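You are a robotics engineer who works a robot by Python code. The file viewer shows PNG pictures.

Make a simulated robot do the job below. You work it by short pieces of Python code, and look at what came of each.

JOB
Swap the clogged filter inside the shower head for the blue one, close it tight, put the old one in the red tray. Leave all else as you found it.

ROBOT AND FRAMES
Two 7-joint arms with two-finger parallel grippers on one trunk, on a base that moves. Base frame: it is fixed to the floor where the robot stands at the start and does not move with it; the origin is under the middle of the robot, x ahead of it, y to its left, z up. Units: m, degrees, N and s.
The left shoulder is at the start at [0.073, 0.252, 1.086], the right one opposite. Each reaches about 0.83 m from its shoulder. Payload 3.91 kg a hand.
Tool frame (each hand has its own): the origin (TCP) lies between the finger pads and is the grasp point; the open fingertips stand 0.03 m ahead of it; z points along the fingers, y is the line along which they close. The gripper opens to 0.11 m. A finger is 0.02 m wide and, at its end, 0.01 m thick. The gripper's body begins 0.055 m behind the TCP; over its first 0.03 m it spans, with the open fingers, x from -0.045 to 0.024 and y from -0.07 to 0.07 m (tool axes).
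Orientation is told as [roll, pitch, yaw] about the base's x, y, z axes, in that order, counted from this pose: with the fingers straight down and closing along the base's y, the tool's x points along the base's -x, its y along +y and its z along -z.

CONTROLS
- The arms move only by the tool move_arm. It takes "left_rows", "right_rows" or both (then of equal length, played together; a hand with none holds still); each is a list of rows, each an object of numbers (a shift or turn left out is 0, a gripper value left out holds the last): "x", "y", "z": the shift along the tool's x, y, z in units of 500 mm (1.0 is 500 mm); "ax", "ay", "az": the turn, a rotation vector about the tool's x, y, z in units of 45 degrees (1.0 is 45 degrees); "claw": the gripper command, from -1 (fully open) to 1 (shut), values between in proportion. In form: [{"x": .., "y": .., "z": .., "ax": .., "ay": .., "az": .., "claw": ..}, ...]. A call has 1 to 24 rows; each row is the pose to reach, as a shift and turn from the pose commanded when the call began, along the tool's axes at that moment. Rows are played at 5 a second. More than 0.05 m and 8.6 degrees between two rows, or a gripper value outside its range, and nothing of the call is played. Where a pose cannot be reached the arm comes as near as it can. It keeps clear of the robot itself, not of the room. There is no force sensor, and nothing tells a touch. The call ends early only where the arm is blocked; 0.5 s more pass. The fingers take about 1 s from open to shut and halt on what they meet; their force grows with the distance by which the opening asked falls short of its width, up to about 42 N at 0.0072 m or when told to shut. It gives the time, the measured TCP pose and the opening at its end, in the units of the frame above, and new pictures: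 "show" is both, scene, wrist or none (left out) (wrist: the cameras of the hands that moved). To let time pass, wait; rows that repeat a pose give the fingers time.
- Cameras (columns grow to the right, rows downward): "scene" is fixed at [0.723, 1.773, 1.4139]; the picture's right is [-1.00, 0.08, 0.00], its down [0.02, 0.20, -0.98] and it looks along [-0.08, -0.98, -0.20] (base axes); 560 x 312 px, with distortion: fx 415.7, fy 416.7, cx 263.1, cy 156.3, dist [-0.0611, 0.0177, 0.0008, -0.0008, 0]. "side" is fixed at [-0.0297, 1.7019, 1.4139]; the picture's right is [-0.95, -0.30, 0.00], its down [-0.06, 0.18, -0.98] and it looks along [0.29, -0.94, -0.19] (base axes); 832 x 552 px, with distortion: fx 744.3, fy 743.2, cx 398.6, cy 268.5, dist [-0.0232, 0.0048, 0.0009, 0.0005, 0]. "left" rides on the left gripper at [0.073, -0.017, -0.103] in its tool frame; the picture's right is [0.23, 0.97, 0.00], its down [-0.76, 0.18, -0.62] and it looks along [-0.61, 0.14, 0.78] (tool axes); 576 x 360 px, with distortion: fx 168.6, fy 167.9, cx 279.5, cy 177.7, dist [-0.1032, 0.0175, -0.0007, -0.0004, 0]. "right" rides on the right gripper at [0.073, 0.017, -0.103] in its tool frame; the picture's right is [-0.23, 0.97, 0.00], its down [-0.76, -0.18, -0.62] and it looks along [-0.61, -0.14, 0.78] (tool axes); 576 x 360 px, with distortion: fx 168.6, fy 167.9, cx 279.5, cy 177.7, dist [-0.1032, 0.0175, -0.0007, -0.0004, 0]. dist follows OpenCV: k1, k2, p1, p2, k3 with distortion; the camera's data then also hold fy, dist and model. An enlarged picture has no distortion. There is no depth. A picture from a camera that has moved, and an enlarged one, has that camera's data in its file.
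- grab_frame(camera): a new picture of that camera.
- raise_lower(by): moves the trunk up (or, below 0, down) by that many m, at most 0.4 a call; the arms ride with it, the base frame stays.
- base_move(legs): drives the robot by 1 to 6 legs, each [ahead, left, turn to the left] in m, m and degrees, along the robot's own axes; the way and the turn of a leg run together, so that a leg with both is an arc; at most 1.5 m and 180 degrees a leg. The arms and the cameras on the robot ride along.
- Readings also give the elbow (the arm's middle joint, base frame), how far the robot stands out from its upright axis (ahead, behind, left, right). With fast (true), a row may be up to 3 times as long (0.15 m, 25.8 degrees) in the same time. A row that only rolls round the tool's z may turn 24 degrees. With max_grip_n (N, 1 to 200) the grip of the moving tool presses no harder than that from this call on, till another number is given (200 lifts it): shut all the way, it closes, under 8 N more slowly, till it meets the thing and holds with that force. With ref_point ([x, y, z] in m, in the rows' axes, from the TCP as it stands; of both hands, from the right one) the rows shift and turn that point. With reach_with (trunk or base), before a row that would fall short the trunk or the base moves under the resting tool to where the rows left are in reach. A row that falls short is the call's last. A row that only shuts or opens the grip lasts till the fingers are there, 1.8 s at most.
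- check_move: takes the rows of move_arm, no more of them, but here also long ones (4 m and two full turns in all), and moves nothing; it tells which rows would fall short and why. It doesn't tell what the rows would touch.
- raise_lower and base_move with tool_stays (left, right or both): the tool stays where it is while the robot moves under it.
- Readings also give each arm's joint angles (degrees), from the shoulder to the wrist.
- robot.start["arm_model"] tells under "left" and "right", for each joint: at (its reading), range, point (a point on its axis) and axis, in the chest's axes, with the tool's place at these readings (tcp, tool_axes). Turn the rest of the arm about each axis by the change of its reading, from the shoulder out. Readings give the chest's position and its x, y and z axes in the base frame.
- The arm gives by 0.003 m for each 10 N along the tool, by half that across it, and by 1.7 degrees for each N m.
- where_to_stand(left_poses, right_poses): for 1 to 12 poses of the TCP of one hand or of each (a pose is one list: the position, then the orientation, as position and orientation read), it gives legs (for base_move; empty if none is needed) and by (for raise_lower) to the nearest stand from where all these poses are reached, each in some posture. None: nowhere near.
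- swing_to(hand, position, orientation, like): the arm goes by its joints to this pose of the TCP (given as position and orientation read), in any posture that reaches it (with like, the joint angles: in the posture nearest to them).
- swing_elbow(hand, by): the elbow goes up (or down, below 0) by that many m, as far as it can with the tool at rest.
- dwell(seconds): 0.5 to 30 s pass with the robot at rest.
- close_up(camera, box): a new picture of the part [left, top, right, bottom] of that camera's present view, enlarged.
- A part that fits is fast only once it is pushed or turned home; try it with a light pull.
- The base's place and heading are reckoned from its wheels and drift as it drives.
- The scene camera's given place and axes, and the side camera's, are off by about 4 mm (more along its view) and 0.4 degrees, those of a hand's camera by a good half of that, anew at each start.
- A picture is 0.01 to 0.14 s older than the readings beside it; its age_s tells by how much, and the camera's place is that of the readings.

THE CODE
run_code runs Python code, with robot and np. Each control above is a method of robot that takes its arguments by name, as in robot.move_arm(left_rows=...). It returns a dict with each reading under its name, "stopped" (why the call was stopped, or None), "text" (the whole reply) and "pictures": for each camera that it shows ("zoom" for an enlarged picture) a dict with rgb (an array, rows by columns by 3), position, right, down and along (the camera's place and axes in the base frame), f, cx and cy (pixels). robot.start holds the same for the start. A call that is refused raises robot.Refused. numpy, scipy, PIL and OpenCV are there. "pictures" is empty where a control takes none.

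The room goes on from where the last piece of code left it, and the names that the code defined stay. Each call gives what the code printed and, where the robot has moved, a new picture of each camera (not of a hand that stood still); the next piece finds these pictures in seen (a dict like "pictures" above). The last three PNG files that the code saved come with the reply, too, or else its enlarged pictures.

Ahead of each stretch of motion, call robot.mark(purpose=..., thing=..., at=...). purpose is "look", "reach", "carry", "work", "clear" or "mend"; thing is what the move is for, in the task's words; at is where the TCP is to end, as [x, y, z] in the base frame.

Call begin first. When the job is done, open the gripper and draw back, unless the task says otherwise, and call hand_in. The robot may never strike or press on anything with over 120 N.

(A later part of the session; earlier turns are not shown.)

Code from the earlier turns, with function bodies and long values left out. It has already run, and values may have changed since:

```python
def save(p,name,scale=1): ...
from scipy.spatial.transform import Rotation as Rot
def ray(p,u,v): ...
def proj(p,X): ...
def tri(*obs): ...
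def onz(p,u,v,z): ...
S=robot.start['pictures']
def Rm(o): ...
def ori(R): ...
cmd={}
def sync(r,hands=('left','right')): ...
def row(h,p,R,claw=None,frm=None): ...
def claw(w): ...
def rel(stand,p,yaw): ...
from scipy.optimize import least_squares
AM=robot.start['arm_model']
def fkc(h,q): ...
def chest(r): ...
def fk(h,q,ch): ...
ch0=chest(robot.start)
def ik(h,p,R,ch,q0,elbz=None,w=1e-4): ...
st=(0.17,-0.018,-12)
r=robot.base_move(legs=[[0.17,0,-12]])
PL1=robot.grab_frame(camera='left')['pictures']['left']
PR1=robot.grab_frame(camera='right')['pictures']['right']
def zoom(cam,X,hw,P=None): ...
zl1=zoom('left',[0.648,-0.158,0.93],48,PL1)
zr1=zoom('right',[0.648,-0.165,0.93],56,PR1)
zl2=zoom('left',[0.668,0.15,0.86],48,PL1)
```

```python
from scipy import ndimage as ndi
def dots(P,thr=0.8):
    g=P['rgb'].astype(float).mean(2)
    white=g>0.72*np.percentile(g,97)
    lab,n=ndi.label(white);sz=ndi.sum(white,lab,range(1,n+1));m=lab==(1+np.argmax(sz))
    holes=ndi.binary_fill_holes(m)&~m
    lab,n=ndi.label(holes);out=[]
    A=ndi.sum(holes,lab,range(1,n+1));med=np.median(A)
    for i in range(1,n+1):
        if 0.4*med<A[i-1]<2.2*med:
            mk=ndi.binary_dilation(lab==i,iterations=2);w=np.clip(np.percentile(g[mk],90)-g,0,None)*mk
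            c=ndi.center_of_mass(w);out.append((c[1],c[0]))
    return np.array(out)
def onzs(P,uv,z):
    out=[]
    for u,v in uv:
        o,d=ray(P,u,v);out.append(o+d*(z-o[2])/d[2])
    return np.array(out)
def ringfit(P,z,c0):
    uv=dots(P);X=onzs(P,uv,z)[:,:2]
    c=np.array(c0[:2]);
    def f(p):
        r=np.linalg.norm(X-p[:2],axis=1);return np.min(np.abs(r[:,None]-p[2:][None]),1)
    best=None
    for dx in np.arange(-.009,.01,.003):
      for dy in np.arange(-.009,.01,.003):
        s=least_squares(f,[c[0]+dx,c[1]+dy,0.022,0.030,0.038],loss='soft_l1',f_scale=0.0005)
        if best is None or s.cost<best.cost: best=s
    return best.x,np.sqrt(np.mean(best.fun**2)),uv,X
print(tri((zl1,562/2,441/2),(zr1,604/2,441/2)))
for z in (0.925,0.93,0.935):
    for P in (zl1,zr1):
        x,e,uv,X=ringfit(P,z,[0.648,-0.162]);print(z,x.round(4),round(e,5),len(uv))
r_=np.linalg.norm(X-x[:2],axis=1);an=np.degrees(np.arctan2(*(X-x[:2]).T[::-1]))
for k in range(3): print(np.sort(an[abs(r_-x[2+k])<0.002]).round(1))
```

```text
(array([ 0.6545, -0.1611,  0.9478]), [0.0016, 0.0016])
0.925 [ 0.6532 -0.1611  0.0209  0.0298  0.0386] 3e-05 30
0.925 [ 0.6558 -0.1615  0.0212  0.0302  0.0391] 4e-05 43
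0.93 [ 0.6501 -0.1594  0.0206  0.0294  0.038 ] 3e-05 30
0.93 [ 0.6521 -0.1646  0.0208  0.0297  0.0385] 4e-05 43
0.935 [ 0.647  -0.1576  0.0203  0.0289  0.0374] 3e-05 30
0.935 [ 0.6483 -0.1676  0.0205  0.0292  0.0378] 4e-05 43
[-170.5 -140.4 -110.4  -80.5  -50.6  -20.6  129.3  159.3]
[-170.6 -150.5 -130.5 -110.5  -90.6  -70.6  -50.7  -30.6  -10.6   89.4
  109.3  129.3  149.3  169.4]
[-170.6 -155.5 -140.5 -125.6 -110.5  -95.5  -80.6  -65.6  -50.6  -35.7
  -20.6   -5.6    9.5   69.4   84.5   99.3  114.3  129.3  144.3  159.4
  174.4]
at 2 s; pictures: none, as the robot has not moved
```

```python
from scipy.spatial.transform import Slerp
last=r
def path(h,wps,step=0.035,ang=7.5,n=None,claws=None,ease=True):
    """wps: list of (p,R). returns list of (p,R) along a corner-rounded polyline"""
    P=[cmd[h][0]]+[np.array(w[0],float) for w in wps];Rs=[cmd[h][1]]+[w[1] for w in wps]
    L=[max(np.linalg.norm(P[i+1]-P[i])/step,np.degrees(Rot.from_matrix(Rs[i].T@Rs[i+1]).magnitude())/ang,1e-3) for i in range(len(wps))]
    T=np.r_[0,np.cumsum(L)]
    if n is None: n=int(np.ceil(T[-1]+(1.5 if ease else 0)))
    if ease and n>=3:
        w=np.ones(n);w[0]=0.55;w[-1]=0.35
        if n>=5: w[-2]=0.75
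        s=np.cumsum(w)/w.sum()*T[-1]
    else: s=np.linspace(0,T[-1],n+1)[1:]
    s=np.clip(s,0,T[-1]);sl=Slerp(T,Rot.from_matrix(Rs));P=np.array(P)
    return [(np.array([np.interp(t,T,P[:,k]) for k in range(3)]),sl(t).as_matrix()) for t in s]
def mkrows(h,poses,cl=None):
    out=[]
    for i,(p,R) in enumerate(poses):
        c=cl[i] if isinstance(cl,(list,tuple,np.ndarray)) else cl
        out.append(row(h,p,R,c))
    return out
def brief(r,hands):
    print('t',r['clock'],'stopped',r['stopped'])
    for h in hands: print(h,r[h+'_position'],r[h+'_orientation'],'w',r[h+'_gripper_width'],'q',r[h+'_joint angles'],'| err mm',((np.array(r[h+'_position'])-cmd[h][0])*1000).round(1),'deg',Rot.from_matrix(Rm(r[h+'_orientation'])@cmd[h][1].T).as_rotvec(degrees=True).round(1))
def play(left=None,right=None,lcl=None,rcl=None,**kw):
    global last
    a={}
    if left: a['left_rows']=mkrows('left',left,lcl)
    if right: a['right_rows']=mkrows('right',right,rcl)
    r=robot.move_arm(**a,**kw);last=r
    if left: cmd['left']=left[-1]
    if right: cmd['right']=right[-1]
    hs=[h for h,x in (('left',left),('right',right)) if x]
    brief(r,hs)
    if r['stopped'] or 'short' in r['text']: print(r['text'])
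    return r
ch=chest(r)
HC=np.array([0.6545,-0.1613,0.925])
lp=path('left',[((0.62,0.10,1.06),Rm([0,0,-12]))])
print(len(lp),robot.check_move(left_rows=mkrows('left',lp))['text'])
qg,e,el=ik('right',HC+[0,0,0.115],Rm([0,0,-100]),ch,np.array([135,16,-90,88,105,-98,160.]),1.17);print(qg.round(1),e,el)
q0=np.array(r['right_joint angles'])
for s in np.linspace(0,1,11):
    p,R,pts=fk('right',q0+(qg-q0)*s,ch);print(round(s,1),p.round(3),ori(R).round(0),pts[3].round(3))
```

```text
7 every row is in reach
[135.   17.4 -84.4  88.9 103.6 -99.9 161.7] 6.103134998432825e-09 [ 0.48585459 -0.41260816  1.17000074]
0.0 [ 0.496 -0.378  1.127] [ -0.  -0. -12.] [ 0.223 -0.522  1.314]
0.1 [ 0.481 -0.45   1.135] [  9.  -2. -35.] [ 0.167 -0.557  1.27 ]
0.2 [ 0.468 -0.502  1.117] [ 18.   4. -53.] [ 0.136 -0.585  1.209]
0.3 [ 0.472 -0.526  1.082] [ 23.  15. -66.] [ 0.134 -0.603  1.143]
0.4 [ 0.495 -0.521  1.044] [ 23.  27. -74.] [ 0.161 -0.612  1.082]
0.5 [ 0.534 -0.486  1.016] [ 18.  36. -80.] [ 0.213 -0.609  1.038]
0.6 [ 0.578 -0.427  1.003] [  9.  41. -86.] [ 0.28  -0.594  1.018]
0.7 [ 0.615 -0.355  1.006] [ -0.  38. -91.] [ 0.351 -0.566  1.025]
0.8 [ 0.638 -0.279  1.016] [ -6.  29. -94.] [ 0.414 -0.526  1.058]
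0.9 [ 0.649 -0.212  1.028] [ -6.  16. -96.] [ 0.462 -0.474  1.109]
1.0 [ 0.655 -0.161  1.04 ] [  -0.    0. -100.] [ 0.486 -0.413  1.17 ]
at 2 s; pictures: scene, side
```

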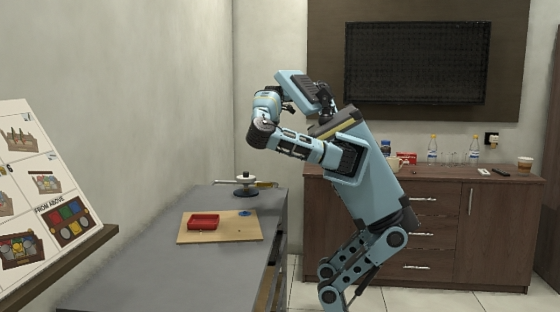

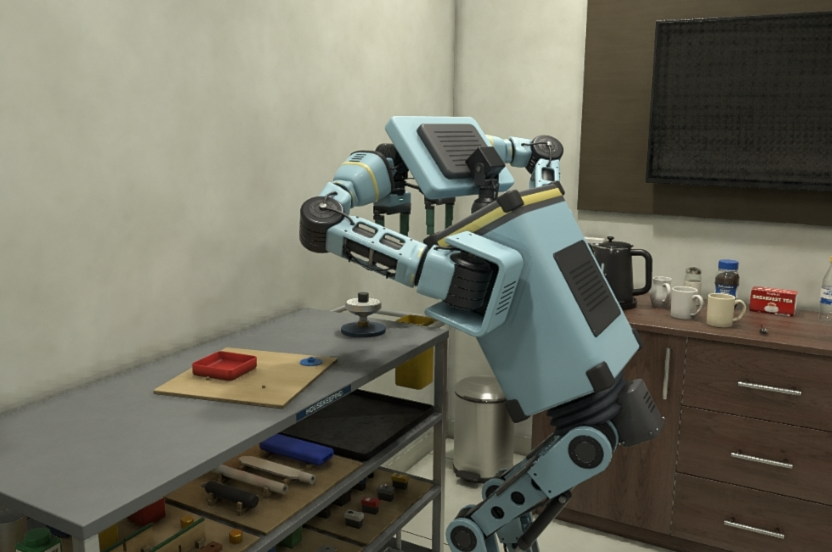

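```python
robot.mark(purpose='reach',thing='filter (left hand waits beside the shower head)',at=[0.62,0.10,1.06])
r=play(left=lp,lcl=list(np.linspace(-0.8,claw(0.04),len(lp))))
robot.mark(purpose='reach',thing='shower head knob',at=[0.6545,-0.1613,1.04])
r=robot.swing_to(hand='right',position=[0.6545,-0.1613,1.04],orientation=[0,0,-98],like=[135,17.4,-84.4,88.9,103.6,-99.9,159.7]);last=r
print(r['text'])
cmd['right']=(np.array([0.6545,-0.1613,1.04]),Rm([0,0,-98]))
zr2=zoom('right',HC,56);zl3=zoom('left',HC,56)
save(zr2,'a.png',2);save(zl3,'b.png',2)
for z in (0.92,0.925,0.93):
    for P in (zr2,zl3):
        x,e,uv,X=ringfit(P,z,HC);print(z,x.round(4),round(e,5),len(uv))
```

```text
t 3.8 stopped None
left [0.6216, 0.0997, 1.0576] [-0.4, 0.1, -11.7] w 0.0397 q [140.7, 48.5, -83.2, 117.7, -67.7, 102.3, -107.5] | err mm [ 1.6 -0.3 -2.4] deg [-0.4  0.2  0.3]
Traceback (most recent call last):
  File "code11", line 5, in <module>
    r=robot.swing_to(hand='right',position=[0.6545,-0.1613,1.04],orientation=[0,0,-98],like=[135,17.4,-84.4,88.9,103.6,-99.9,159.7]);last=r
Refused: it found no way there; nothing moved
at 4 s; pictures: scene, left, side
```

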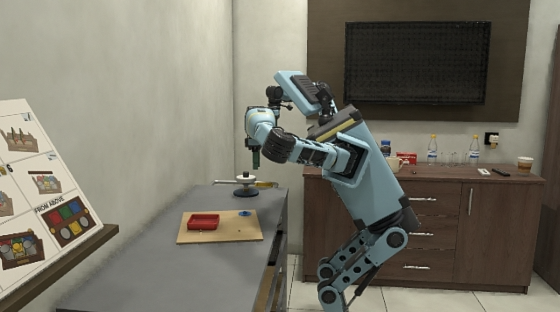

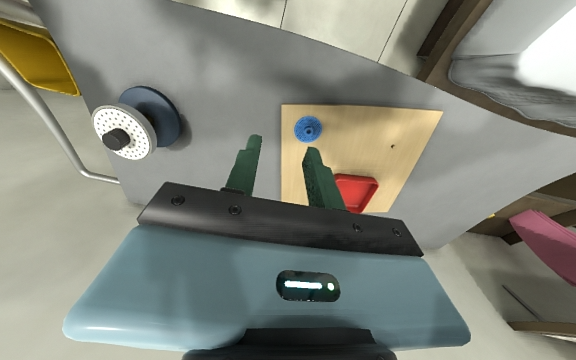

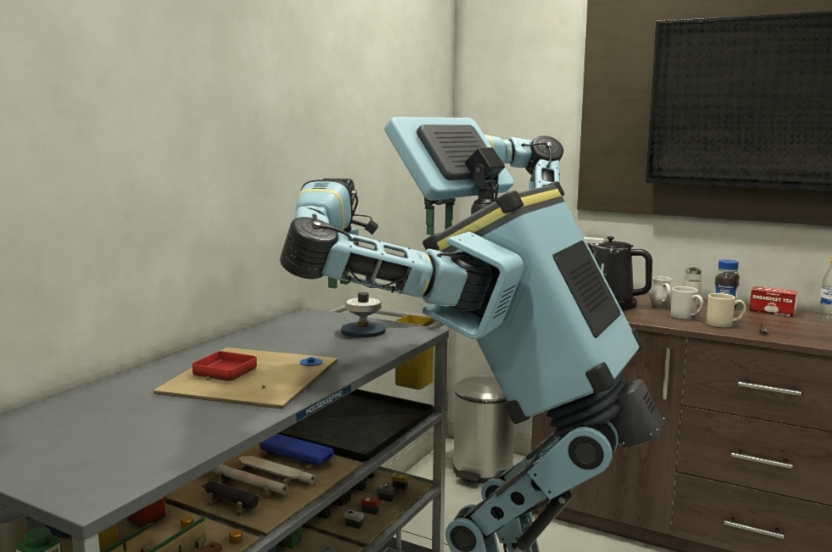

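```python
ch=chest(last)
q0=np.array(last['right_joint angles']);p0=fk('right',q0,ch)[0]
cands=[]
for tgt in ([0.6545,-0.1613,1.04],[0.6545,-0.1613,1.07],[0.64,-0.22,1.06],[0.62,-0.28,1.07],[0.58,-0.36,1.08]):
  for ez in (1.08,1.12,1.17,1.22):
    qg,e,el=ik('right',np.array(tgt),Rm([0,0,-98]),ch,np.array([135,16,-90,88,105,-98,160.]),ez)
    ss=np.linspace(0,1,21);P=np.array([fk('right',q0+(qg-q0)*s,ch)[0] for s in ss])
    Lp=p0+ss[:,None]*(np.array(tgt)-p0)
    dseg=np.min(np.linalg.norm(P[:,None]-Lp[None],axis=2),1).max()
    print(tgt,ez,qg.round(0),round(e,4),'dev',np.linalg.norm(P-Lp,axis=1).max().round(3),dseg.round(3),'sink',(tgt[2]-P[:,2].min()).round(3))
```

```text
[0.6545, -0.1613, 1.04] 1.08 [ 121.   14.  -65.   89.   90. -115.  162.] 0.0003 dev 0.264 0.183 sink 0.059
[0.6545, -0.1613, 1.04] 1.12 [ 125.   15.  -71.   89.   94. -111.  162.] 0.0 dev 0.257 0.177 sink 0.052
[0.6545, -0.1613, 1.04] 1.17 [ 136.   18.  -85.   89.  104. -100.  160.] 0.0 dev 0.242 0.165 sink 0.037
[0.6545, -0.1613, 1.04] 1.22 [146.  17. -99.  89. 114. -90. 156.] 0.0 dev 0.226 0.153 sink 0.024
[0.6545, -0.1613, 1.07] 1.08 [ 126.   14.  -66.   87.   94. -115.  161.] 0.0007 dev 0.263 0.177 sink 0.068
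[0.6545, -0.1613, 1.07] 1.12 [ 126.   14.  -66.   86.   94. -115.  161.] 0.0001 dev 0.263 0.177 sink 0.068
[0.6545, -0.1613, 1.07] 1.17 [ 135.   16.  -79.   86.  103. -106.  160.] 0.0 dev 0.25 0.166 sink 0.055
[0.6545, -0.1613, 1.07] 1.22 [146.  17. -94.  86. 114. -95. 156.] 0.0 dev 0.235 0.155 sink 0.042
[0.64, -0.22, 1.06] 1.08 [ 125.   24.  -66.   94.   96. -115.  159.] 0.0006 dev 0.238 0.172 sink 0.055
[0.64, -0.22, 1.06] 1.12 [ 125.   24.  -67.   94.   96. -114.  159.] 0.0 dev 0.237 0.171 sink 0.055
[0.64, -0.22, 1.06] 1.17 [ 136.   26.  -82.   94.  105. -104.  157.] 0.0 dev 0.224 0.161 sink 0.043
[0.64, -0.22, 1.06] 1.22 [148.  27. -97.  94. 114. -93. 153.] 0.0 dev 0.21 0.151 sink 0.034
[0.62, -0.28, 1.07] 1.08 [ 127.   34.  -67.   99.  100. -115.  155.] 0.0007 dev 0.213 0.166 sink 0.049
[0.62, -0.28, 1.07] 1.12 [ 127.   34.  -67.   99.  100. -115.  155.] 0.0001 dev 0.213 0.166 sink 0.049
[0.62, -0.28, 1.07] 1.17 [ 138.   36.  -82.   99.  107. -105.  152.] 0.0 dev 0.204 0.159 sink 0.043
[0.62, -0.28, 1.07] 1.22 [150.  36. -99.  99. 115. -95. 148.] 0.0 dev 0.193 0.151 sink 0.037
[0.58, -0.36, 1.08] 1.08 [ 130.   48.  -68.  105.  104. -115.  148.] 0.0008 dev 0.181 0.165 sink 0.041
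[0.58, -0.36, 1.08] 1.12 [ 130.   48.  -69.  105.  104. -115.  148.] 0.0002 dev 0.181 0.165 sink 0.041
[0.58, -0.36, 1.08] 1.17 [ 141.   50.  -84.  105.  109. -107.  145.] 0.0 dev 0.177 0.161 sink 0.04
[0.58, -0.36, 1.08] 1.22 [ 157.   49. -105.  105.  116.  -97.  141.] 0.0 dev 0.169 0.155 sink 0.04
at 4 s; pictures: none, as the robot has not moved
```

```python
for tgt,ez in (([0.6545,-0.1613,1.04],1.22),([0.64,-0.22,1.06],1.22),([0.62,-0.28,1.07],1.22),([0.58,-0.36,1.08],1.17)):
    qg,e,el=ik('right',np.array(tgt),Rm([0,0,-98]),ch,np.array([135,16,-90,88,105,-98,160.]),ez)
    robot.mark(purpose='reach',thing='shower head knob',at=tgt)
    try:
        r=robot.swing_to(hand='right',position=tgt,orientation=[0,0,-98],like=[float(x) for x in qg]);last=r
        cmd['right']=(np.array(tgt),Rm([0,0,-98]));print(tgt);print(r['text']);break
    except robot.Refused as ex: print(tgt,ex)
```

```text
[0.6545, -0.1613, 1.04] it found no way there; nothing moved
[0.64, -0.22, 1.06] it found no way there; nothing moved
[0.62, -0.28, 1.07] it found no way there; nothing moved
[0.58, -0.36, 1.08]
clock: 9.2
left_position: [0.6219, 0.0998, 1.0586]
left_orientation: [-0.3, 0.1, -11.7]
left_gripper_width: 0.0397
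left_joint angles: [141.1, 48.5, -83.8, 117.6, -67.5, 101.9, -107.6]
left_elbow: [0.5639, 0.3928, 1.1728]
right_position: [0.5797, -0.3595, 1.081]
right_orientation: [-0.1, -0.1, -98.0]
right_gripper_width: 0.11
right_joint angles: [143.9, 49.8, -87.3, 104.9, 110.2, -105.5, 144.5]
right_elbow: [0.3596, -0.5513, 1.1789]
trunk travel left (down, up): [-0.35, 0.164]
robot x, y, heading: [0.1705, -0.0166, -11.7]
stands out: [0.54, 0.307, 0.548, 0.555]
chest position: [0.2264, -0.0284, 1.0949]
chest axes: [[0.8408, -0.1745, -0.5125], [0.2032, 0.9791, -0.0001], [0.5019, -0.1041, 0.8587]]
at 9 s; pictures: scene, right, side
```

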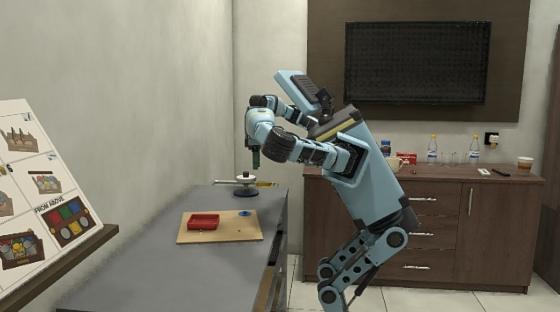

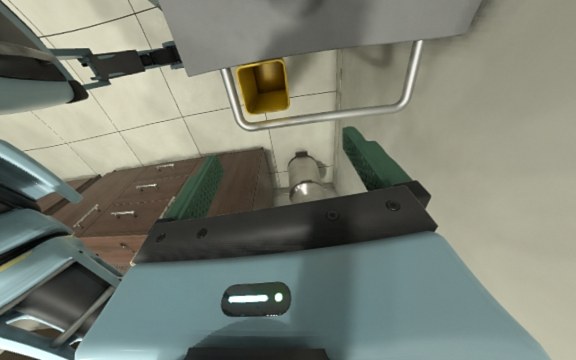

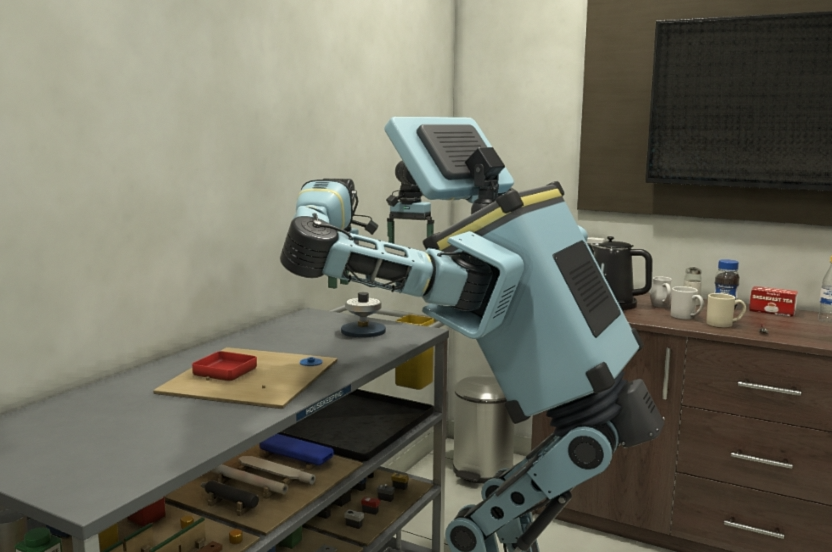

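```python
hv=np.array([0.6545,-0.1613,1.0])
rp=path('right',[((0.643,-0.19,1.03),Rm([0,0,-98])),(hv,Rm([0,0,-98]))])
chk=robot.check_move(right_rows=mkrows('right',rp+[(hv-[0,0,0.042],Rm([0,0,-98]))]+[(hv-[0,0,0.042],Rm([0,0,y])) for y in (-20,60,140,215)]))['text'];print(len(rp),chk)
if 'every row' in chk:
    robot.mark(purpose='reach',thing='shower head knob',at=list(hv))
    r=play(right=rp,rcl=list(np.linspace(-0.85,claw(0.055),len(rp))))
    zr2=zoom('right',HC,80);zl3=zoom('left',HC,56)
    save(zr2,'a.png',2);save(zl3,'b.png',2)
    for z in (0.92,0.925,0.93):
        for P in (zr2,zl3):
            x,e,uv,X=ringfit(P,z,HC);print(z,x.round(4),round(e,5),len(uv))
```

```text
9 right hand would fall short: row 13, 14 (row 13: joint 1, 3, 7 at its end (1 is at the shoulder); short by 0.001 m and 79.0 degrees; another posture of the arm reaches the last pose; with reach_with the robot looks for a place from which the rows are in reach)
at 9 s; pictures: scene, side
```

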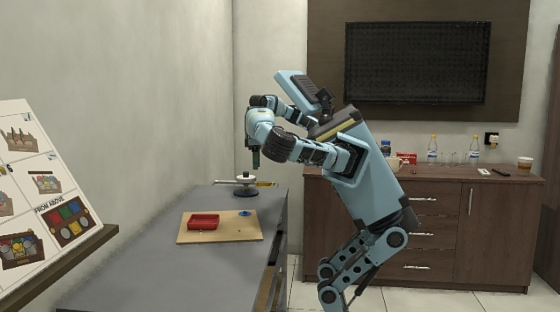

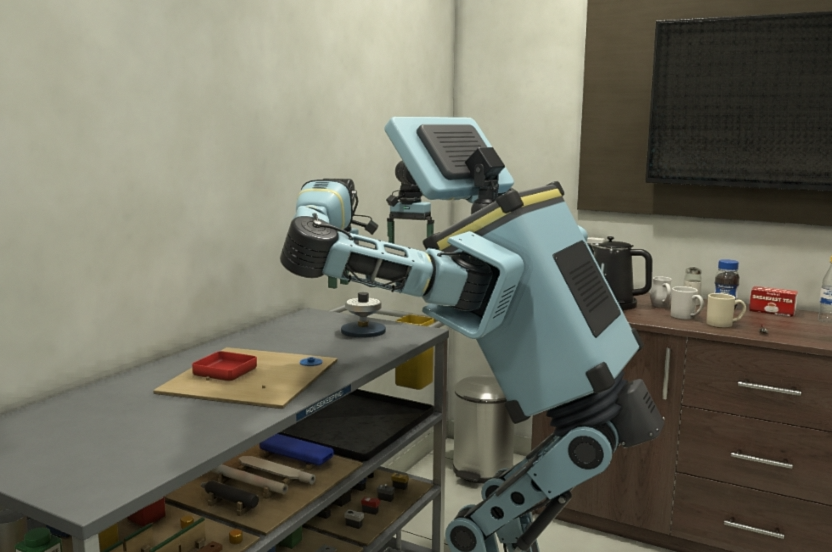

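```python
rows=mkrows('right',rp+[(hv-[0,0,0.042],Rm([0,0,-98]))]);b=rows[-1]
rows+=[dict(b,az=-a/45) for a in (80,160,240,300,320)]
chk=robot.check_move(right_rows=rows)['text'];print(len(rp),chk)
if 'every row' in chk:
    robot.mark(purpose='reach',thing='shower head knob',at=list(hv))
    r=play(right=rp,rcl=list(np.linspace(-0.85,claw(0.055),len(rp))))
    zr2=zoom('right',HC,80);zl3=zoom('left',HC,56)
    save(zr2,'a.png',2);save(zl3,'b.png',2)
    for z in (0.92,0.925,0.93):
        for P in (zr2,zl3):
            x,e,uv,X=ringfit(P,z,HC);print(z,x.round(4),round(e,5),len(uv))
```

```text
9 every row is in reach
t 11.4 stopped None
right [0.6538, -0.1621, 0.9983] [-0.2, 0.2, -98.1] w 0.055 q [135.4, 18.5, -91.5, 92.0, 104.2, -92.6, 160.0] | err mm [-0.7 -0.8 -1.7] deg [ 0.2  0.2 -0.1]
0.92 [ 0.6607 -0.1723  0.0559  0.0675  0.0783] 0.00333 265
0.92 [ 0.6645 -0.1726  0.0362  0.0532  0.0911] 0.0056 62
0.925 [ 0.6613 -0.1701  0.0544  0.0762  0.0656] 0.00324 265
0.925 [ 0.6838 -0.1464  0.0242  0.0641  0.0476] 0.00557 62
0.93 [ 0.6619 -0.1679  0.0528  0.0637  0.074 ] 0.00315 265
0.93 [ 0.6596 -0.1614  0.0873  0.0347  0.051 ] 0.00537 62
at 11 s; pictures: scene, right, side, a.png, b.png
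```

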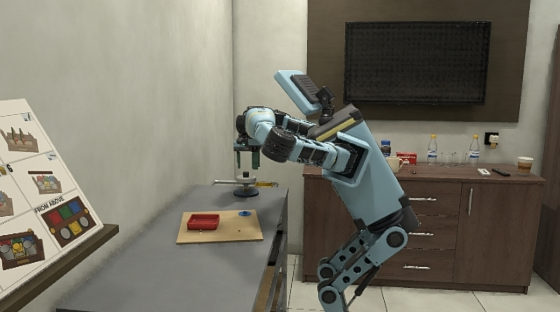

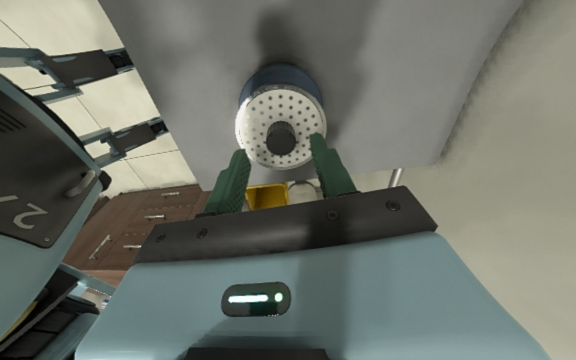

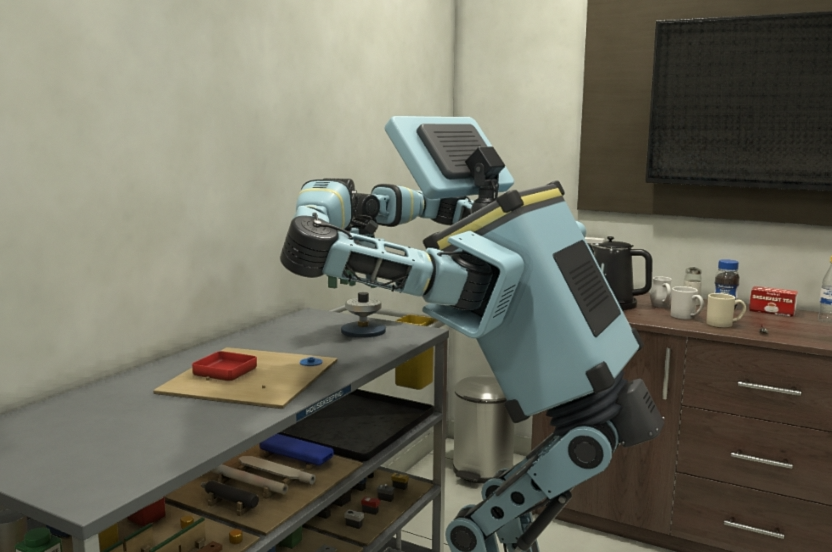

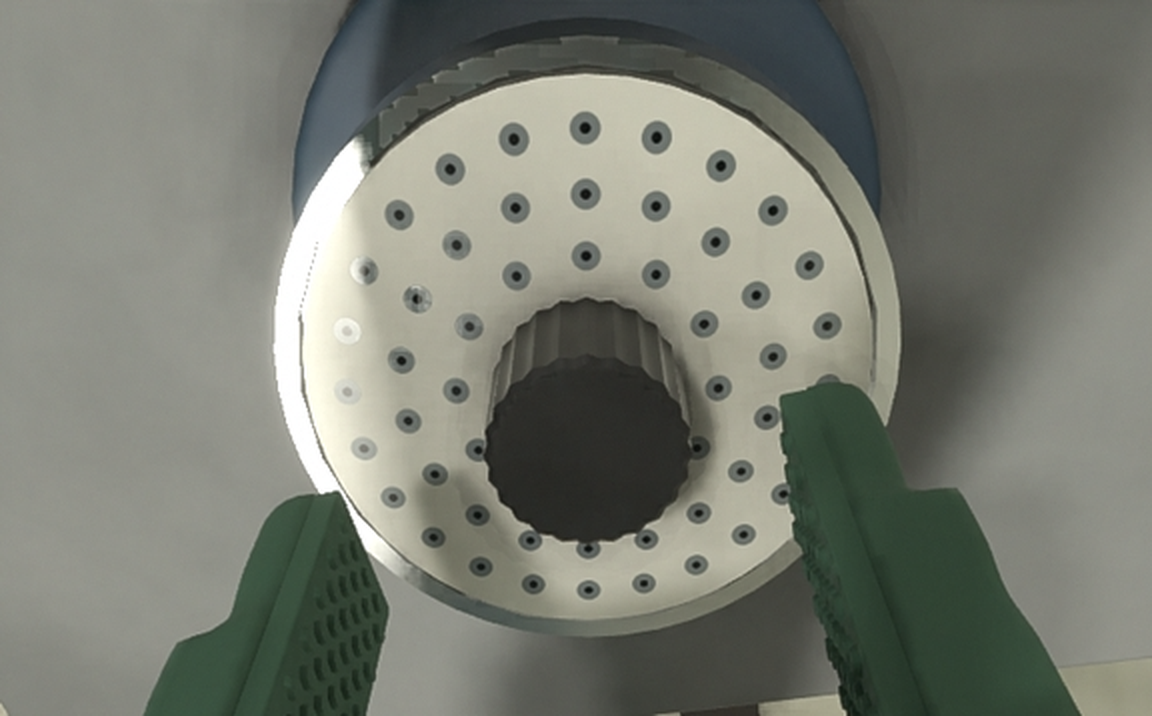

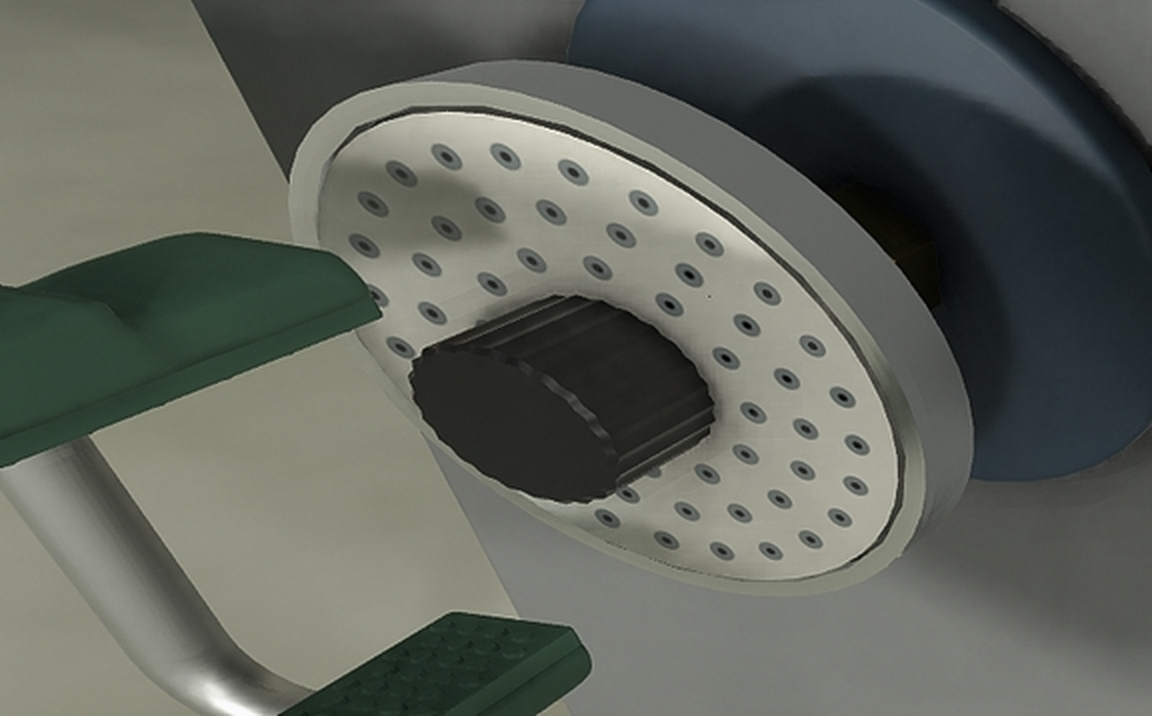

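```python
def blobs(P,sig):
    g=np.log(P['rgb'].astype(float).mean(2)+10)
    s=ndi.gaussian_filter(g,sig)
    gy,gx=np.gradient(s);gyy,gyx=np.gradient(gy);gxy,gxx=np.gradient(gx)
    det=(gxx*gyy-gxy*gyx)*sig**4*((gxx+gyy)>0)
    mx=(det==ndi.maximum_filter(det,size=int(3*sig)|1))&(det>0.004)
    out=[]
    for v,u in zip(*np.nonzero(mx)):
        if 3<u<g.shape[1]-4 and 3<v<g.shape[0]-4:
            H=np.array([[gxx[v,u],gxy[v,u]],[gxy[v,u],gyy[v,u]]]);d=-np.linalg.solve(H,[gx[v,u],gy[v,u]])
            if np.abs(d).max()<1.5: out.append((u+d[0],v+d[1]))
    return np.array(out)
RAD=np.array([0.02103,0.030,0.03885]);CNT=(12,18,24)
def model(sc=1.0,rad=None):
    rad=RAD if rad is None else rad
    return np.array([[r*sc*np.cos(2*np.pi*i/n),r*sc*np.sin(2*np.pi*i/n),0] for r,n in zip(rad,CNT) for i in range(n)])
def platefit(P,c0,free_tilt=False,sc=1.0,search=0.009):
    d=np.linalg.norm(np.array(c0)-P['position']);sig=max(1.2,0.0009*P['f']/d)
    uv=blobs(P,sig);X=onzs(P,uv,c0[2])[:,:2];k=np.linalg.norm(X-np.array(c0[:2]),axis=1)<0.055;uv=uv[k];X=X[k]
    M=model(sc);best=(-1,)
    from scipy.spatial import cKDTree
    T=cKDTree(X)
    g=np.arange(-search,search+1e-6,0.001);G=np.array([(a,b) for a in g for b in g])
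    for ph in np.arange(0,60,1.5):
        Mr=Rot.from_euler('z',ph,degrees=True).apply(M)[:,:2]
        dd,_=T.query((Mr[None]+G[:,None]+np.array(c0[:2])).reshape(-1,2));s=np.exp(-(dd.reshape(len(G),-1)/0.0013)**2).sum(1)
        if s.max()>best[0]: best=(s.max(),ph,G[s.argmax()])
    x=np.array([c0[0]+best[2][0],c0[1]+best[2][1],c0[2],best[1]]+([0,0] if free_tilt else []))
    def pts(x):
        R=Rot.from_euler('z',x[3],degrees=True)
        if free_tilt: R=Rot.from_rotvec([x[4],x[5],0],degrees=True)*R
        return R.apply(M)+x[:3]
    Tu=cKDTree(uv)
    for tol in (0.002,0.001,0.0004):
        dd,ii=Tu.query(proj(P,pts(x)));ok=dd<max(tol*P['f']/d,1.0)
        s=least_squares(lambda x:(proj(P,pts(x)[ok])-uv[ii[ok]]).ravel(),x,x_scale=[.001,.001,.001,1]+([1,1] if free_tilt else []));x=s.x
    return x,int(ok.sum()),float(np.sqrt(np.mean(s.fun**2))),(np.nonzero(ok)[0],uv[ii[ok]])
np.set_printoptions(suppress=True,linewidth=160)
for nm,P in (('l1',zl1),('r1',zr1),('r2',zr2),('l3',zl3)):
    for ft in (False,True):
        x,n,e,_=platefit(P,HC,ft);print(nm,x.round(4),n,round(e,2),P['position'])
```

```text
l1 [ 0.6541 -0.1617  0.9235  9.2455] 37 0.15 [ 0.459  -0.0514  1.2385]
l1 [ 0.6538 -0.1615  0.9241  9.2022 -0.0404  0.3069] 37 0.11 [ 0.459  -0.0514  1.2385]
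r1 [ 0.654  -0.163   0.9274  9.4356] 44 0.13 [ 0.4282 -0.3458  1.2292]
r1 [ 0.6541 -0.163   0.9273  9.5034  0.1352  0.14  ] 44 0.11 [ 0.4282 -0.3458  1.2292]
r2 [ 0.6557 -0.1633  0.927   9.3877] 41 0.23 [ 0.6825 -0.0916  1.1018]
r2 [ 0.6557 -0.1632  0.9273  9.4097  0.2396 -0.1658] 42 0.26 [ 0.6825 -0.0916  1.1018]
l3 [ 0.6545 -0.16    0.9226  9.3565] 43 0.19 [0.5457 0.0989 1.1613]
l3 [ 0.6545 -0.16    0.9226  9.2694  0.0966  0.2063] 43 0.15 [0.5457 0.0989 1.1613]
at 11 s; pictures: none, as the robot has not moved
```

```python
fr=robot.close_up(camera='right',box=[222,120,334,190])['pictures']['zoom']
fl=robot.close_up(camera='left',box=[232,120,332,182])['pictures']['zoom']
save(fr,'a.png',2.5);save(fl,'b.png',2.5)
def totool(P,r,h):
    p=np.array(r[h+'_position']);R=Rm(r[h+'_orientation']);Q=dict(P)
    Q['position']=R.T@(P['position']-p)
    for k in ('right','down','along'): Q[k]=R.T@P[k]
    return Q
g=robot.grab_frame(camera='right');print(g['text'])
for P,h in ((fr,'right'),(fl,'left')):
    Q=totool(P,last,h);print({k:np.round(Q[k],4) for k in ('position','right','down','along')})
```

```text
taken
{'position': array([ 0.0742,  0.0181, -0.1033]), 'right': array([-0.2287,  0.9735, -0.002 ]), 'down': array([-0.76  , -0.1798, -0.6245]), 'along': array([-0.6083, -0.1414,  0.781 ])}
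{'position': array([ 0.0745, -0.0168, -0.1026]), 'right': array([ 0.2268,  0.974 , -0.0006]), 'down': array([-0.7619,  0.1771, -0.6231]), 'along': array([-0.6067,  0.1417,  0.7822])}
at 11 s; pictures: a.png, b.png
```

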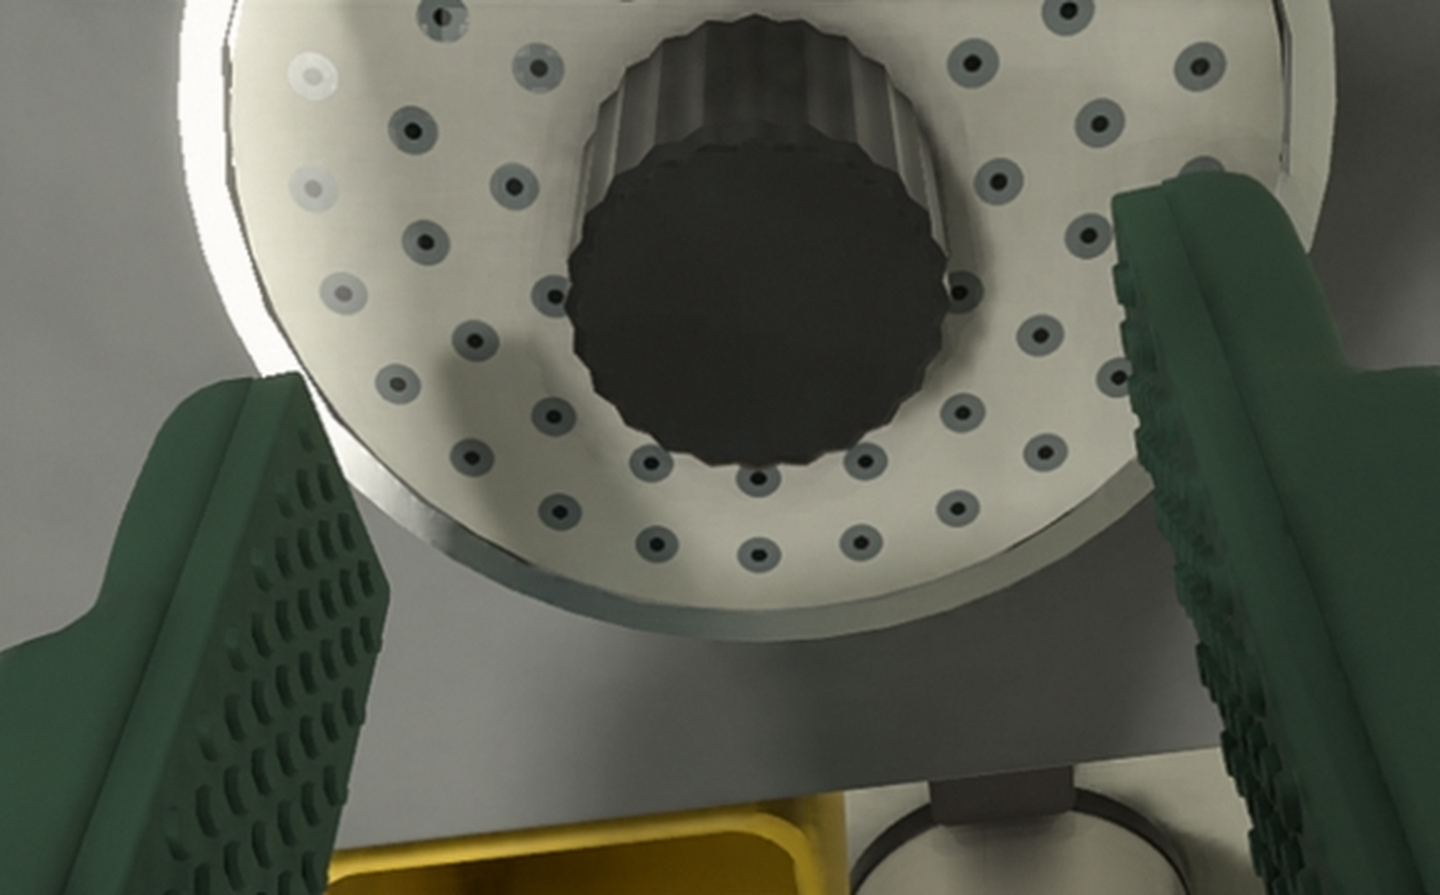

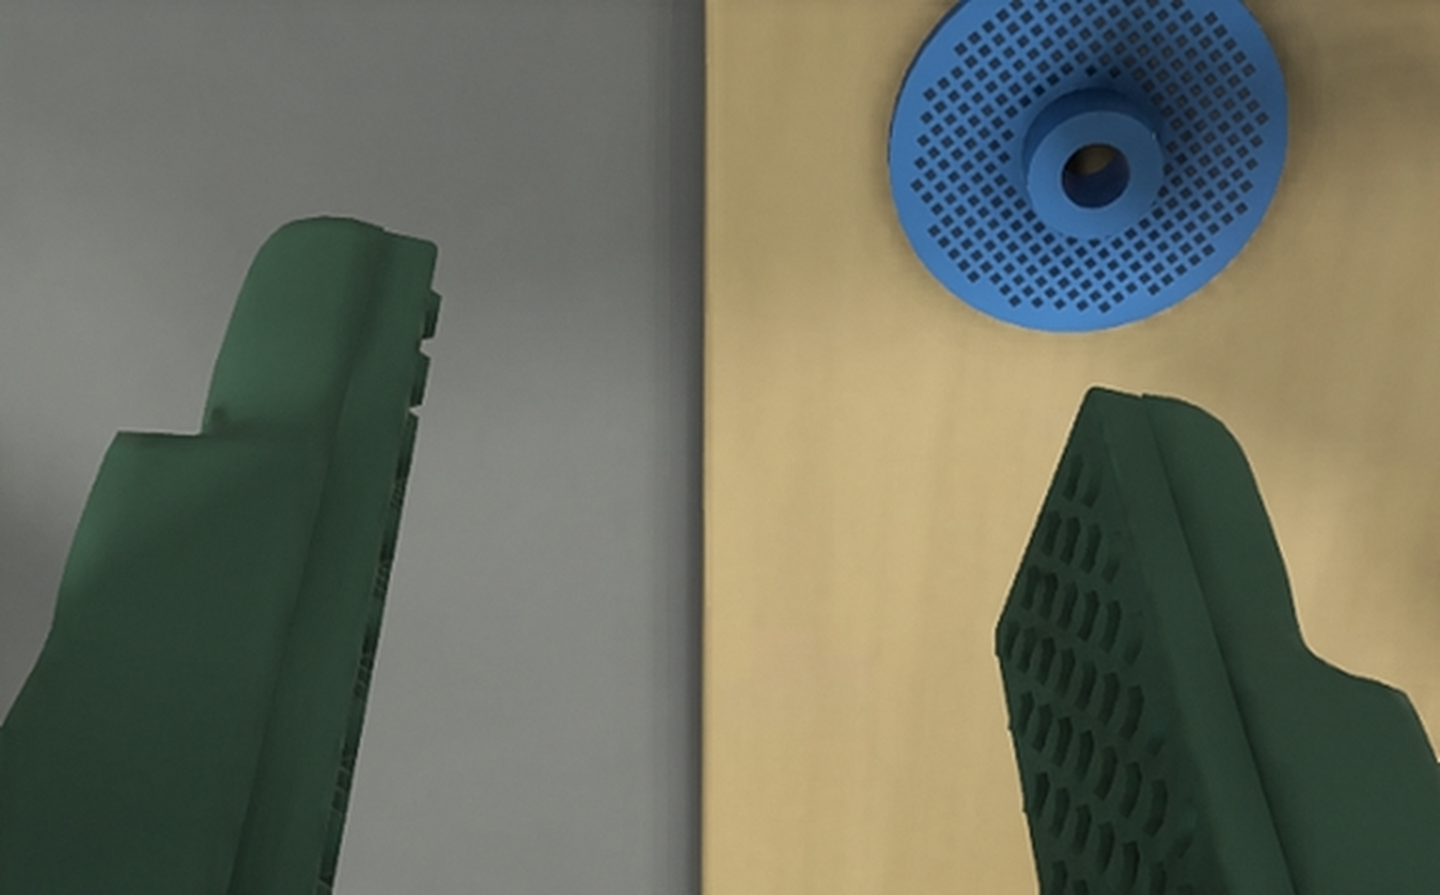

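```python
MOUNT={}
for h in ('left','right'):
    Q=totool(S[h],robot.start,h);print(h,{k:np.round(Q[k],4) for k in ('position','right','down','along')})
    Q=totool({'left':PL1,'right':PR1}[h],{'left_position':[0.5355,-0.0488,1.1353],'left_orientation':[0.1,0,-11.7],'right_position':[0.4963,-0.3775,1.126],'right_orientation':[-0.1,-0.2,-11.7]},h);print(h,{k:np.round(Q[k],4) for k in ('position','right','down','along')})
for h,s in (('left',-1),('right',1)):
    al=np.array([-0.6075,-0.1415*s,0.7816]);al/=np.linalg.norm(al);rt=np.array([-0.2268*s,0.9739,0]);rt-=al*(al@rt);rt/=np.linalg.norm(rt)
    MOUNT[h]=dict(position=np.array([0.073,0.017*s,-0.103]),right=rt,down=np.cross(al,rt),along=al)
def intool(P,h):
    Q=dict(P);Q.update(MOUNT[h]);return Q
Q=intool(fr,'right')
for z in (0.027,0.03,0.033): print('R',z,[onz(Q,(u+.5)/2.5-.5,(v+.5)/2.5-.5,z) for u,v in ((301,372),(390,590),(1113,196))])
Q=intool(fl,'left')
for z in (0.027,0.03,0.033): print('L',z,[onz(Q,(u+.5)/2.5-.5,(v+.5)/2.5-.5,z) for u,v in ((438,244),(1090,386),(995,635))])
def toolpose(P,h):
    C=np.stack([P['right'],P['down'],P['along']],1);M=MOUNT[h];Cm=np.stack([M['right'],M['down'],M['along']],1)
    R=C@Cm.T;return P['position']-R@M['position'],R
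p,R=toolpose(zr2,'right');print(p,ori(R));x,n,e,_=platefit(zr2,HC);print('plate in tool',R.T@(x[:3]-p))
```

```text
left {'position': array([ 0.0742, -0.015 , -0.1044]), 'right': array([0.2242, 0.9746, 0.0026]), 'down': array([-0.7621,  0.1769, -0.6228]), 'along': array([-0.6074,  0.1377,  0.7824])}
left {'position': array([ 0.0744, -0.0179, -0.1032]), 'right': array([0.227 , 0.9739, 0.0048]), 'down': array([-0.7615,  0.1806, -0.6226]), 'along': array([-0.6071,  0.1376,  0.7825])}
right {'position': array([ 0.0743,  0.0163, -0.1047]), 'right': array([-0.227 ,  0.9739,  0.0011]), 'down': array([-0.7606, -0.1765, -0.6246]), 'along': array([-0.6082, -0.1427,  0.781 ])}
right {'position': array([ 0.0728,  0.0171, -0.1035]), 'right': array([-0.2273,  0.9738, -0.0002]), 'down': array([-0.7628, -0.1782, -0.6216]), 'along': array([-0.6054, -0.1411,  0.7833])}
R 0.027 [array([ 0.0107, -0.0287,  0.027 ]), array([-0.0081, -0.0287,  0.027 ]), array([0.0109, 0.0277, 0.027 ])]
R 0.03 [array([ 0.0093, -0.0298,  0.03  ]), array([-0.01  , -0.0298,  0.03  ]), array([0.0094, 0.0279, 0.03  ])]
R 0.033 [array([ 0.0078, -0.0308,  0.033 ]), array([-0.0118, -0.0308,  0.033 ]), array([0.008 , 0.0282, 0.033 ])]
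L 0.027 [array([ 0.0117, -0.0175,  0.027 ]), array([0.0116, 0.0227, 0.027 ]), array([-0.0071,  0.0226,  0.027 ])]
L 0.03 [array([ 0.0103, -0.0175,  0.03  ]), array([0.0102, 0.0236, 0.03  ]), array([-0.0089,  0.0235,  0.03  ])]
L 0.033 [array([ 0.0089, -0.0175,  0.033 ]), array([0.0087, 0.0245, 0.033 ]), array([-0.0108,  0.0244,  0.033 ])]
[ 0.65509209 -0.16117735  0.99868106] [ -0.10369127   0.12045902 -98.21017422]
plate in tool [-0.00214461  0.00100903  0.07164587]
at 11 s; pictures: none, as the robot has not moved
```

```python
COR={'right':np.array([-0.0005,0.0007,0.0016]),'left':np.array([0.0006,-0.0034,-0.0023])}
for h in COR: MOUNT[h]['true']=MOUNT[h]['position']+COR[h]
def fix(P,h):
    p,R=toolpose(P,h);Q=dict(P);Q['position']=P['position']+R@COR[h];return Q
HC=np.array([0.6555,-0.1638,0.9255])
gp=HC+[0,0,0.034]
robot.mark(purpose='reach',thing='shower head knob',at=list(gp))
Rg=Rm([0,0,-98])
rp=[(HC+[0,0,0.06],Rg),(HC+[0,0,0.042],Rg),(gp,Rg),(gp,Rg)]
r=play(right=rp,rcl=[claw(0.052),claw(0.048),claw(0.046),1.0])
a=zoom('right',HC,90);b=zoom('left',HC,56);hex0=robot.close_up(camera='side',box=[320,270,420,350])['pictures']['zoom']
save(a,'a.png',1.5);save(b,'b.png',1.5);save(hex0,'c.png')
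def plate_in(h,P,c0,ft=False):
    Q=fix(P,h);x,n,e,_=platefit(Q,c0,ft);p,R=toolpose(P,h);print(h,'plate',x.round(4),n,round(e,2),'in tool',(R.T@(x[:3]-p)).round(4),'tcp',p.round(4));return x
plate_in('right',a,HC);plate_in('left',b,HC)
```

```text
t 12.8 stopped None
right [0.6563, -0.1613, 0.9596] [-0.2, 0.2, -98.1] w 0.0287 q [131.7, 19.0, -93.3, 93.6, 100.5, -89.5, 160.7] | err mm [0.8 2.5 0.1] deg [ 0.2  0.2 -0.1]
right plate [ 0.6552 -0.1634  0.9268  9.4899] 30 0.34 in tool [-0.0013 -0.0001  0.033 ] tcp [ 0.6555 -0.1623  0.9599]
left plate [ 0.6535 -0.1632  0.9247  9.3962] 32 0.2 in tool [-0.0863 -0.2507  0.1342] tcp [0.6203 0.1004 1.0579]
at 13 s; pictures: scene, right, side, a.png, b.png, c.png
```

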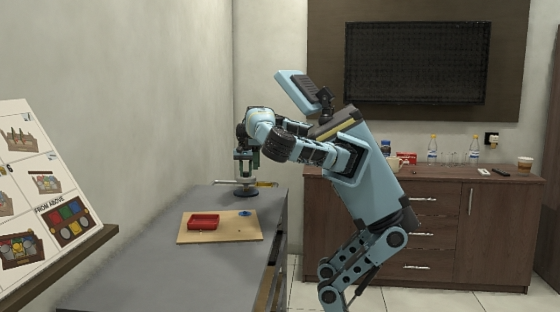

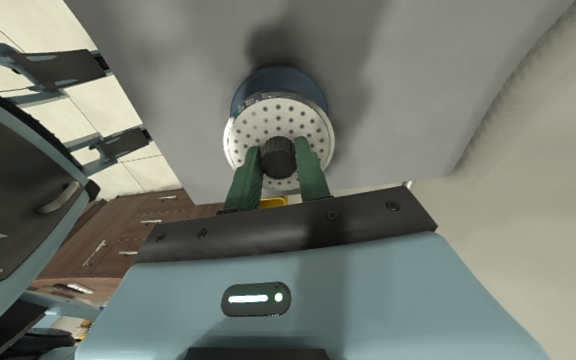

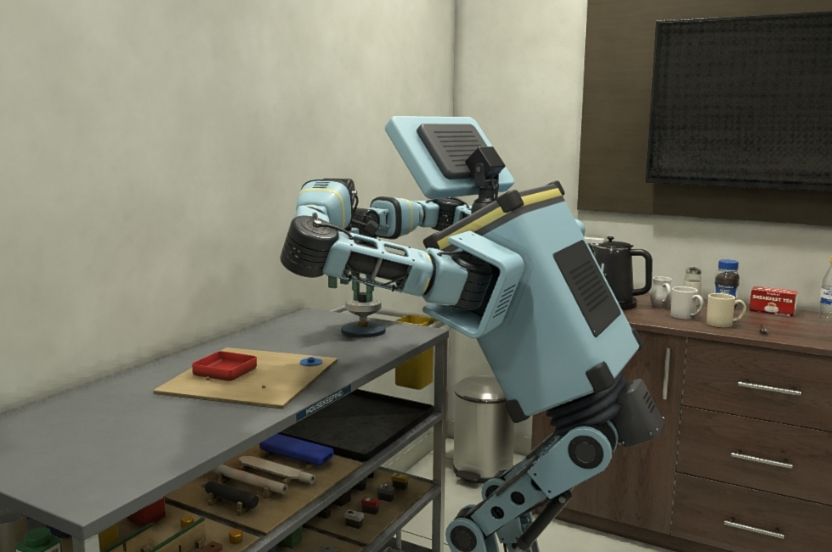

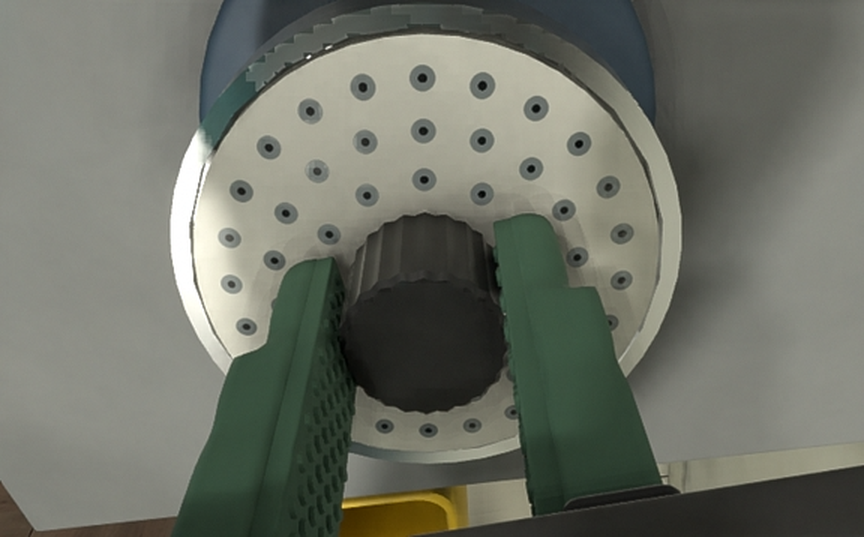

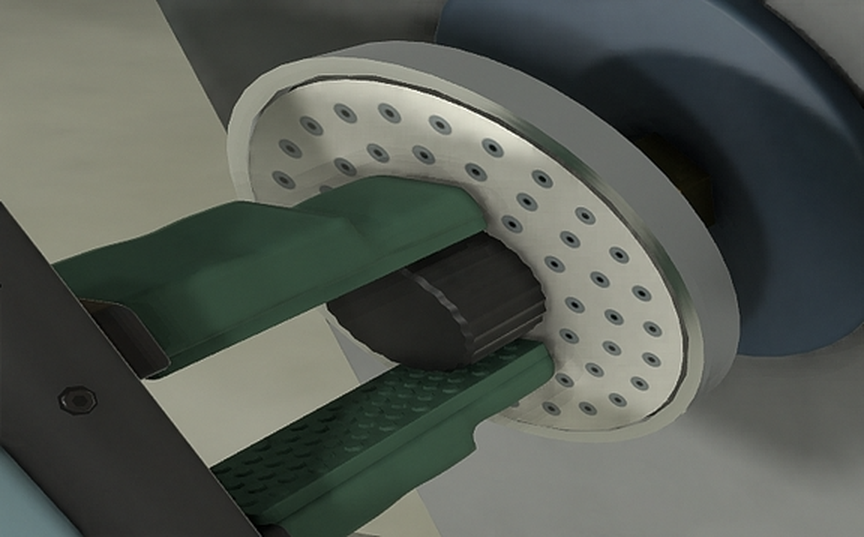

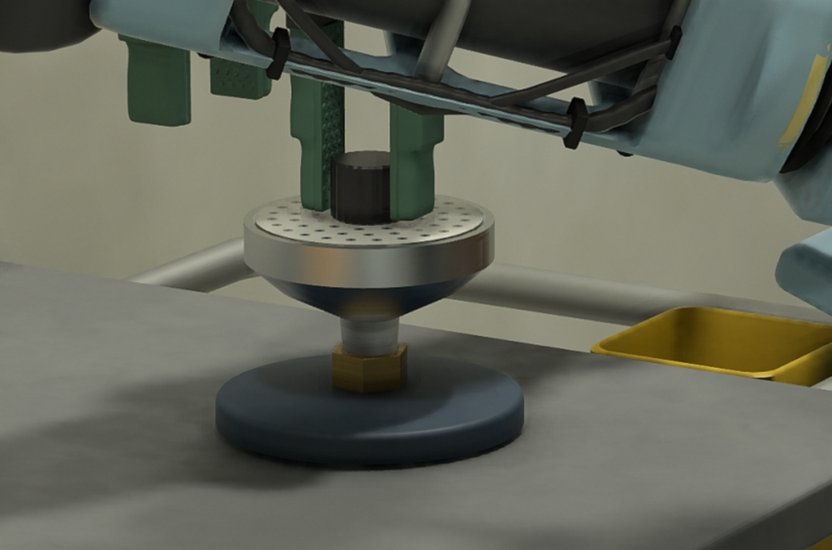

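```python
def twist(h,deg,dz=0.0,off=(0,0),rate=20.,cl=None,shift=(0,0),**kw):
    """turn deg counter-clockwise seen from above (tool pointing down), rising dz, round the tool-frame point off"""
    global last
    n=max(2,int(np.ceil(abs(deg)/rate+0.9)));w=np.ones(n);w[0]=0.6;w[-1]=0.5;s=np.cumsum(w)/w.sum()
    p0,Rr=cmd[h];o=np.array([off[0],off[1],0.]);rows=[]
    for i,t in enumerate(s):
        Rz=Rot.from_euler('z',-deg*t,degrees=True).as_matrix();d=o-Rz@o+Rr.T@np.array([shift[0]*t,shift[1]*t,dz*t])
        rw=dict(x=float(d[0]/.5),y=float(d[1]/.5),z=float(d[2]/.5),az=float(-deg*t/45))
        if cl is not None: rw['claw']=float(cl)
        rows.append(rw)
    r=robot.move_arm(**{h+'_rows':rows},**kw);last=r
    cmd[h]=(p0+Rr@d,Rr@Rz);brief(r,[h])
    if r['stopped'] or 'short' in r['text']: print(r['text'])
    return r
def look(c0=None,side=True):
    c0=HC if c0 is None else c0
    a=zoom('right',c0,90);b=zoom('left',c0,56);c=robot.close_up(camera='side',box=[320,270,420,350])['pictures']['zoom']
    save(a,'a.png',1.5);save(b,'b.png',1.5);save(c,'c.png')
    out=[]
    for h,P in (('right',a),('left',b)):
        try: out.append(plate_in(h,P,c0))
        except Exception as ex: print(h,'no fit',ex);out.append(None)
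    return out
robot.mark(purpose='work',thing='shower head knob (unscrew)',at=list(gp))
r=twist('right',20,0.0,off=(-0.001,0),rate=10)
look();
```

```text
t 13.8 stopped None
right [0.6558, -0.1614, 0.9597] [0.0, 0.3, -78.1] w 0.0287 q [131.5, 19.1, -93.1, 93.7, 100.3, -89.7, 140.7] | err mm [0.6 2.4 0.2] deg [ 0.3  0.1 -0.1]
right plate [ 0.6552 -0.1638  0.9261 29.4053] 29 0.29 in tool [-0.0013 -0.0001  0.033 ] tcp [ 0.6551 -0.1626  0.9591]
left plate [ 0.6535 -0.1634  0.9247 28.9709] 32 0.19 in tool [-0.0864 -0.2512  0.1343] tcp [0.6203 0.1007 1.0579]
at 14 s; pictures: scene, right, side, a.png, b.png, c.png
```

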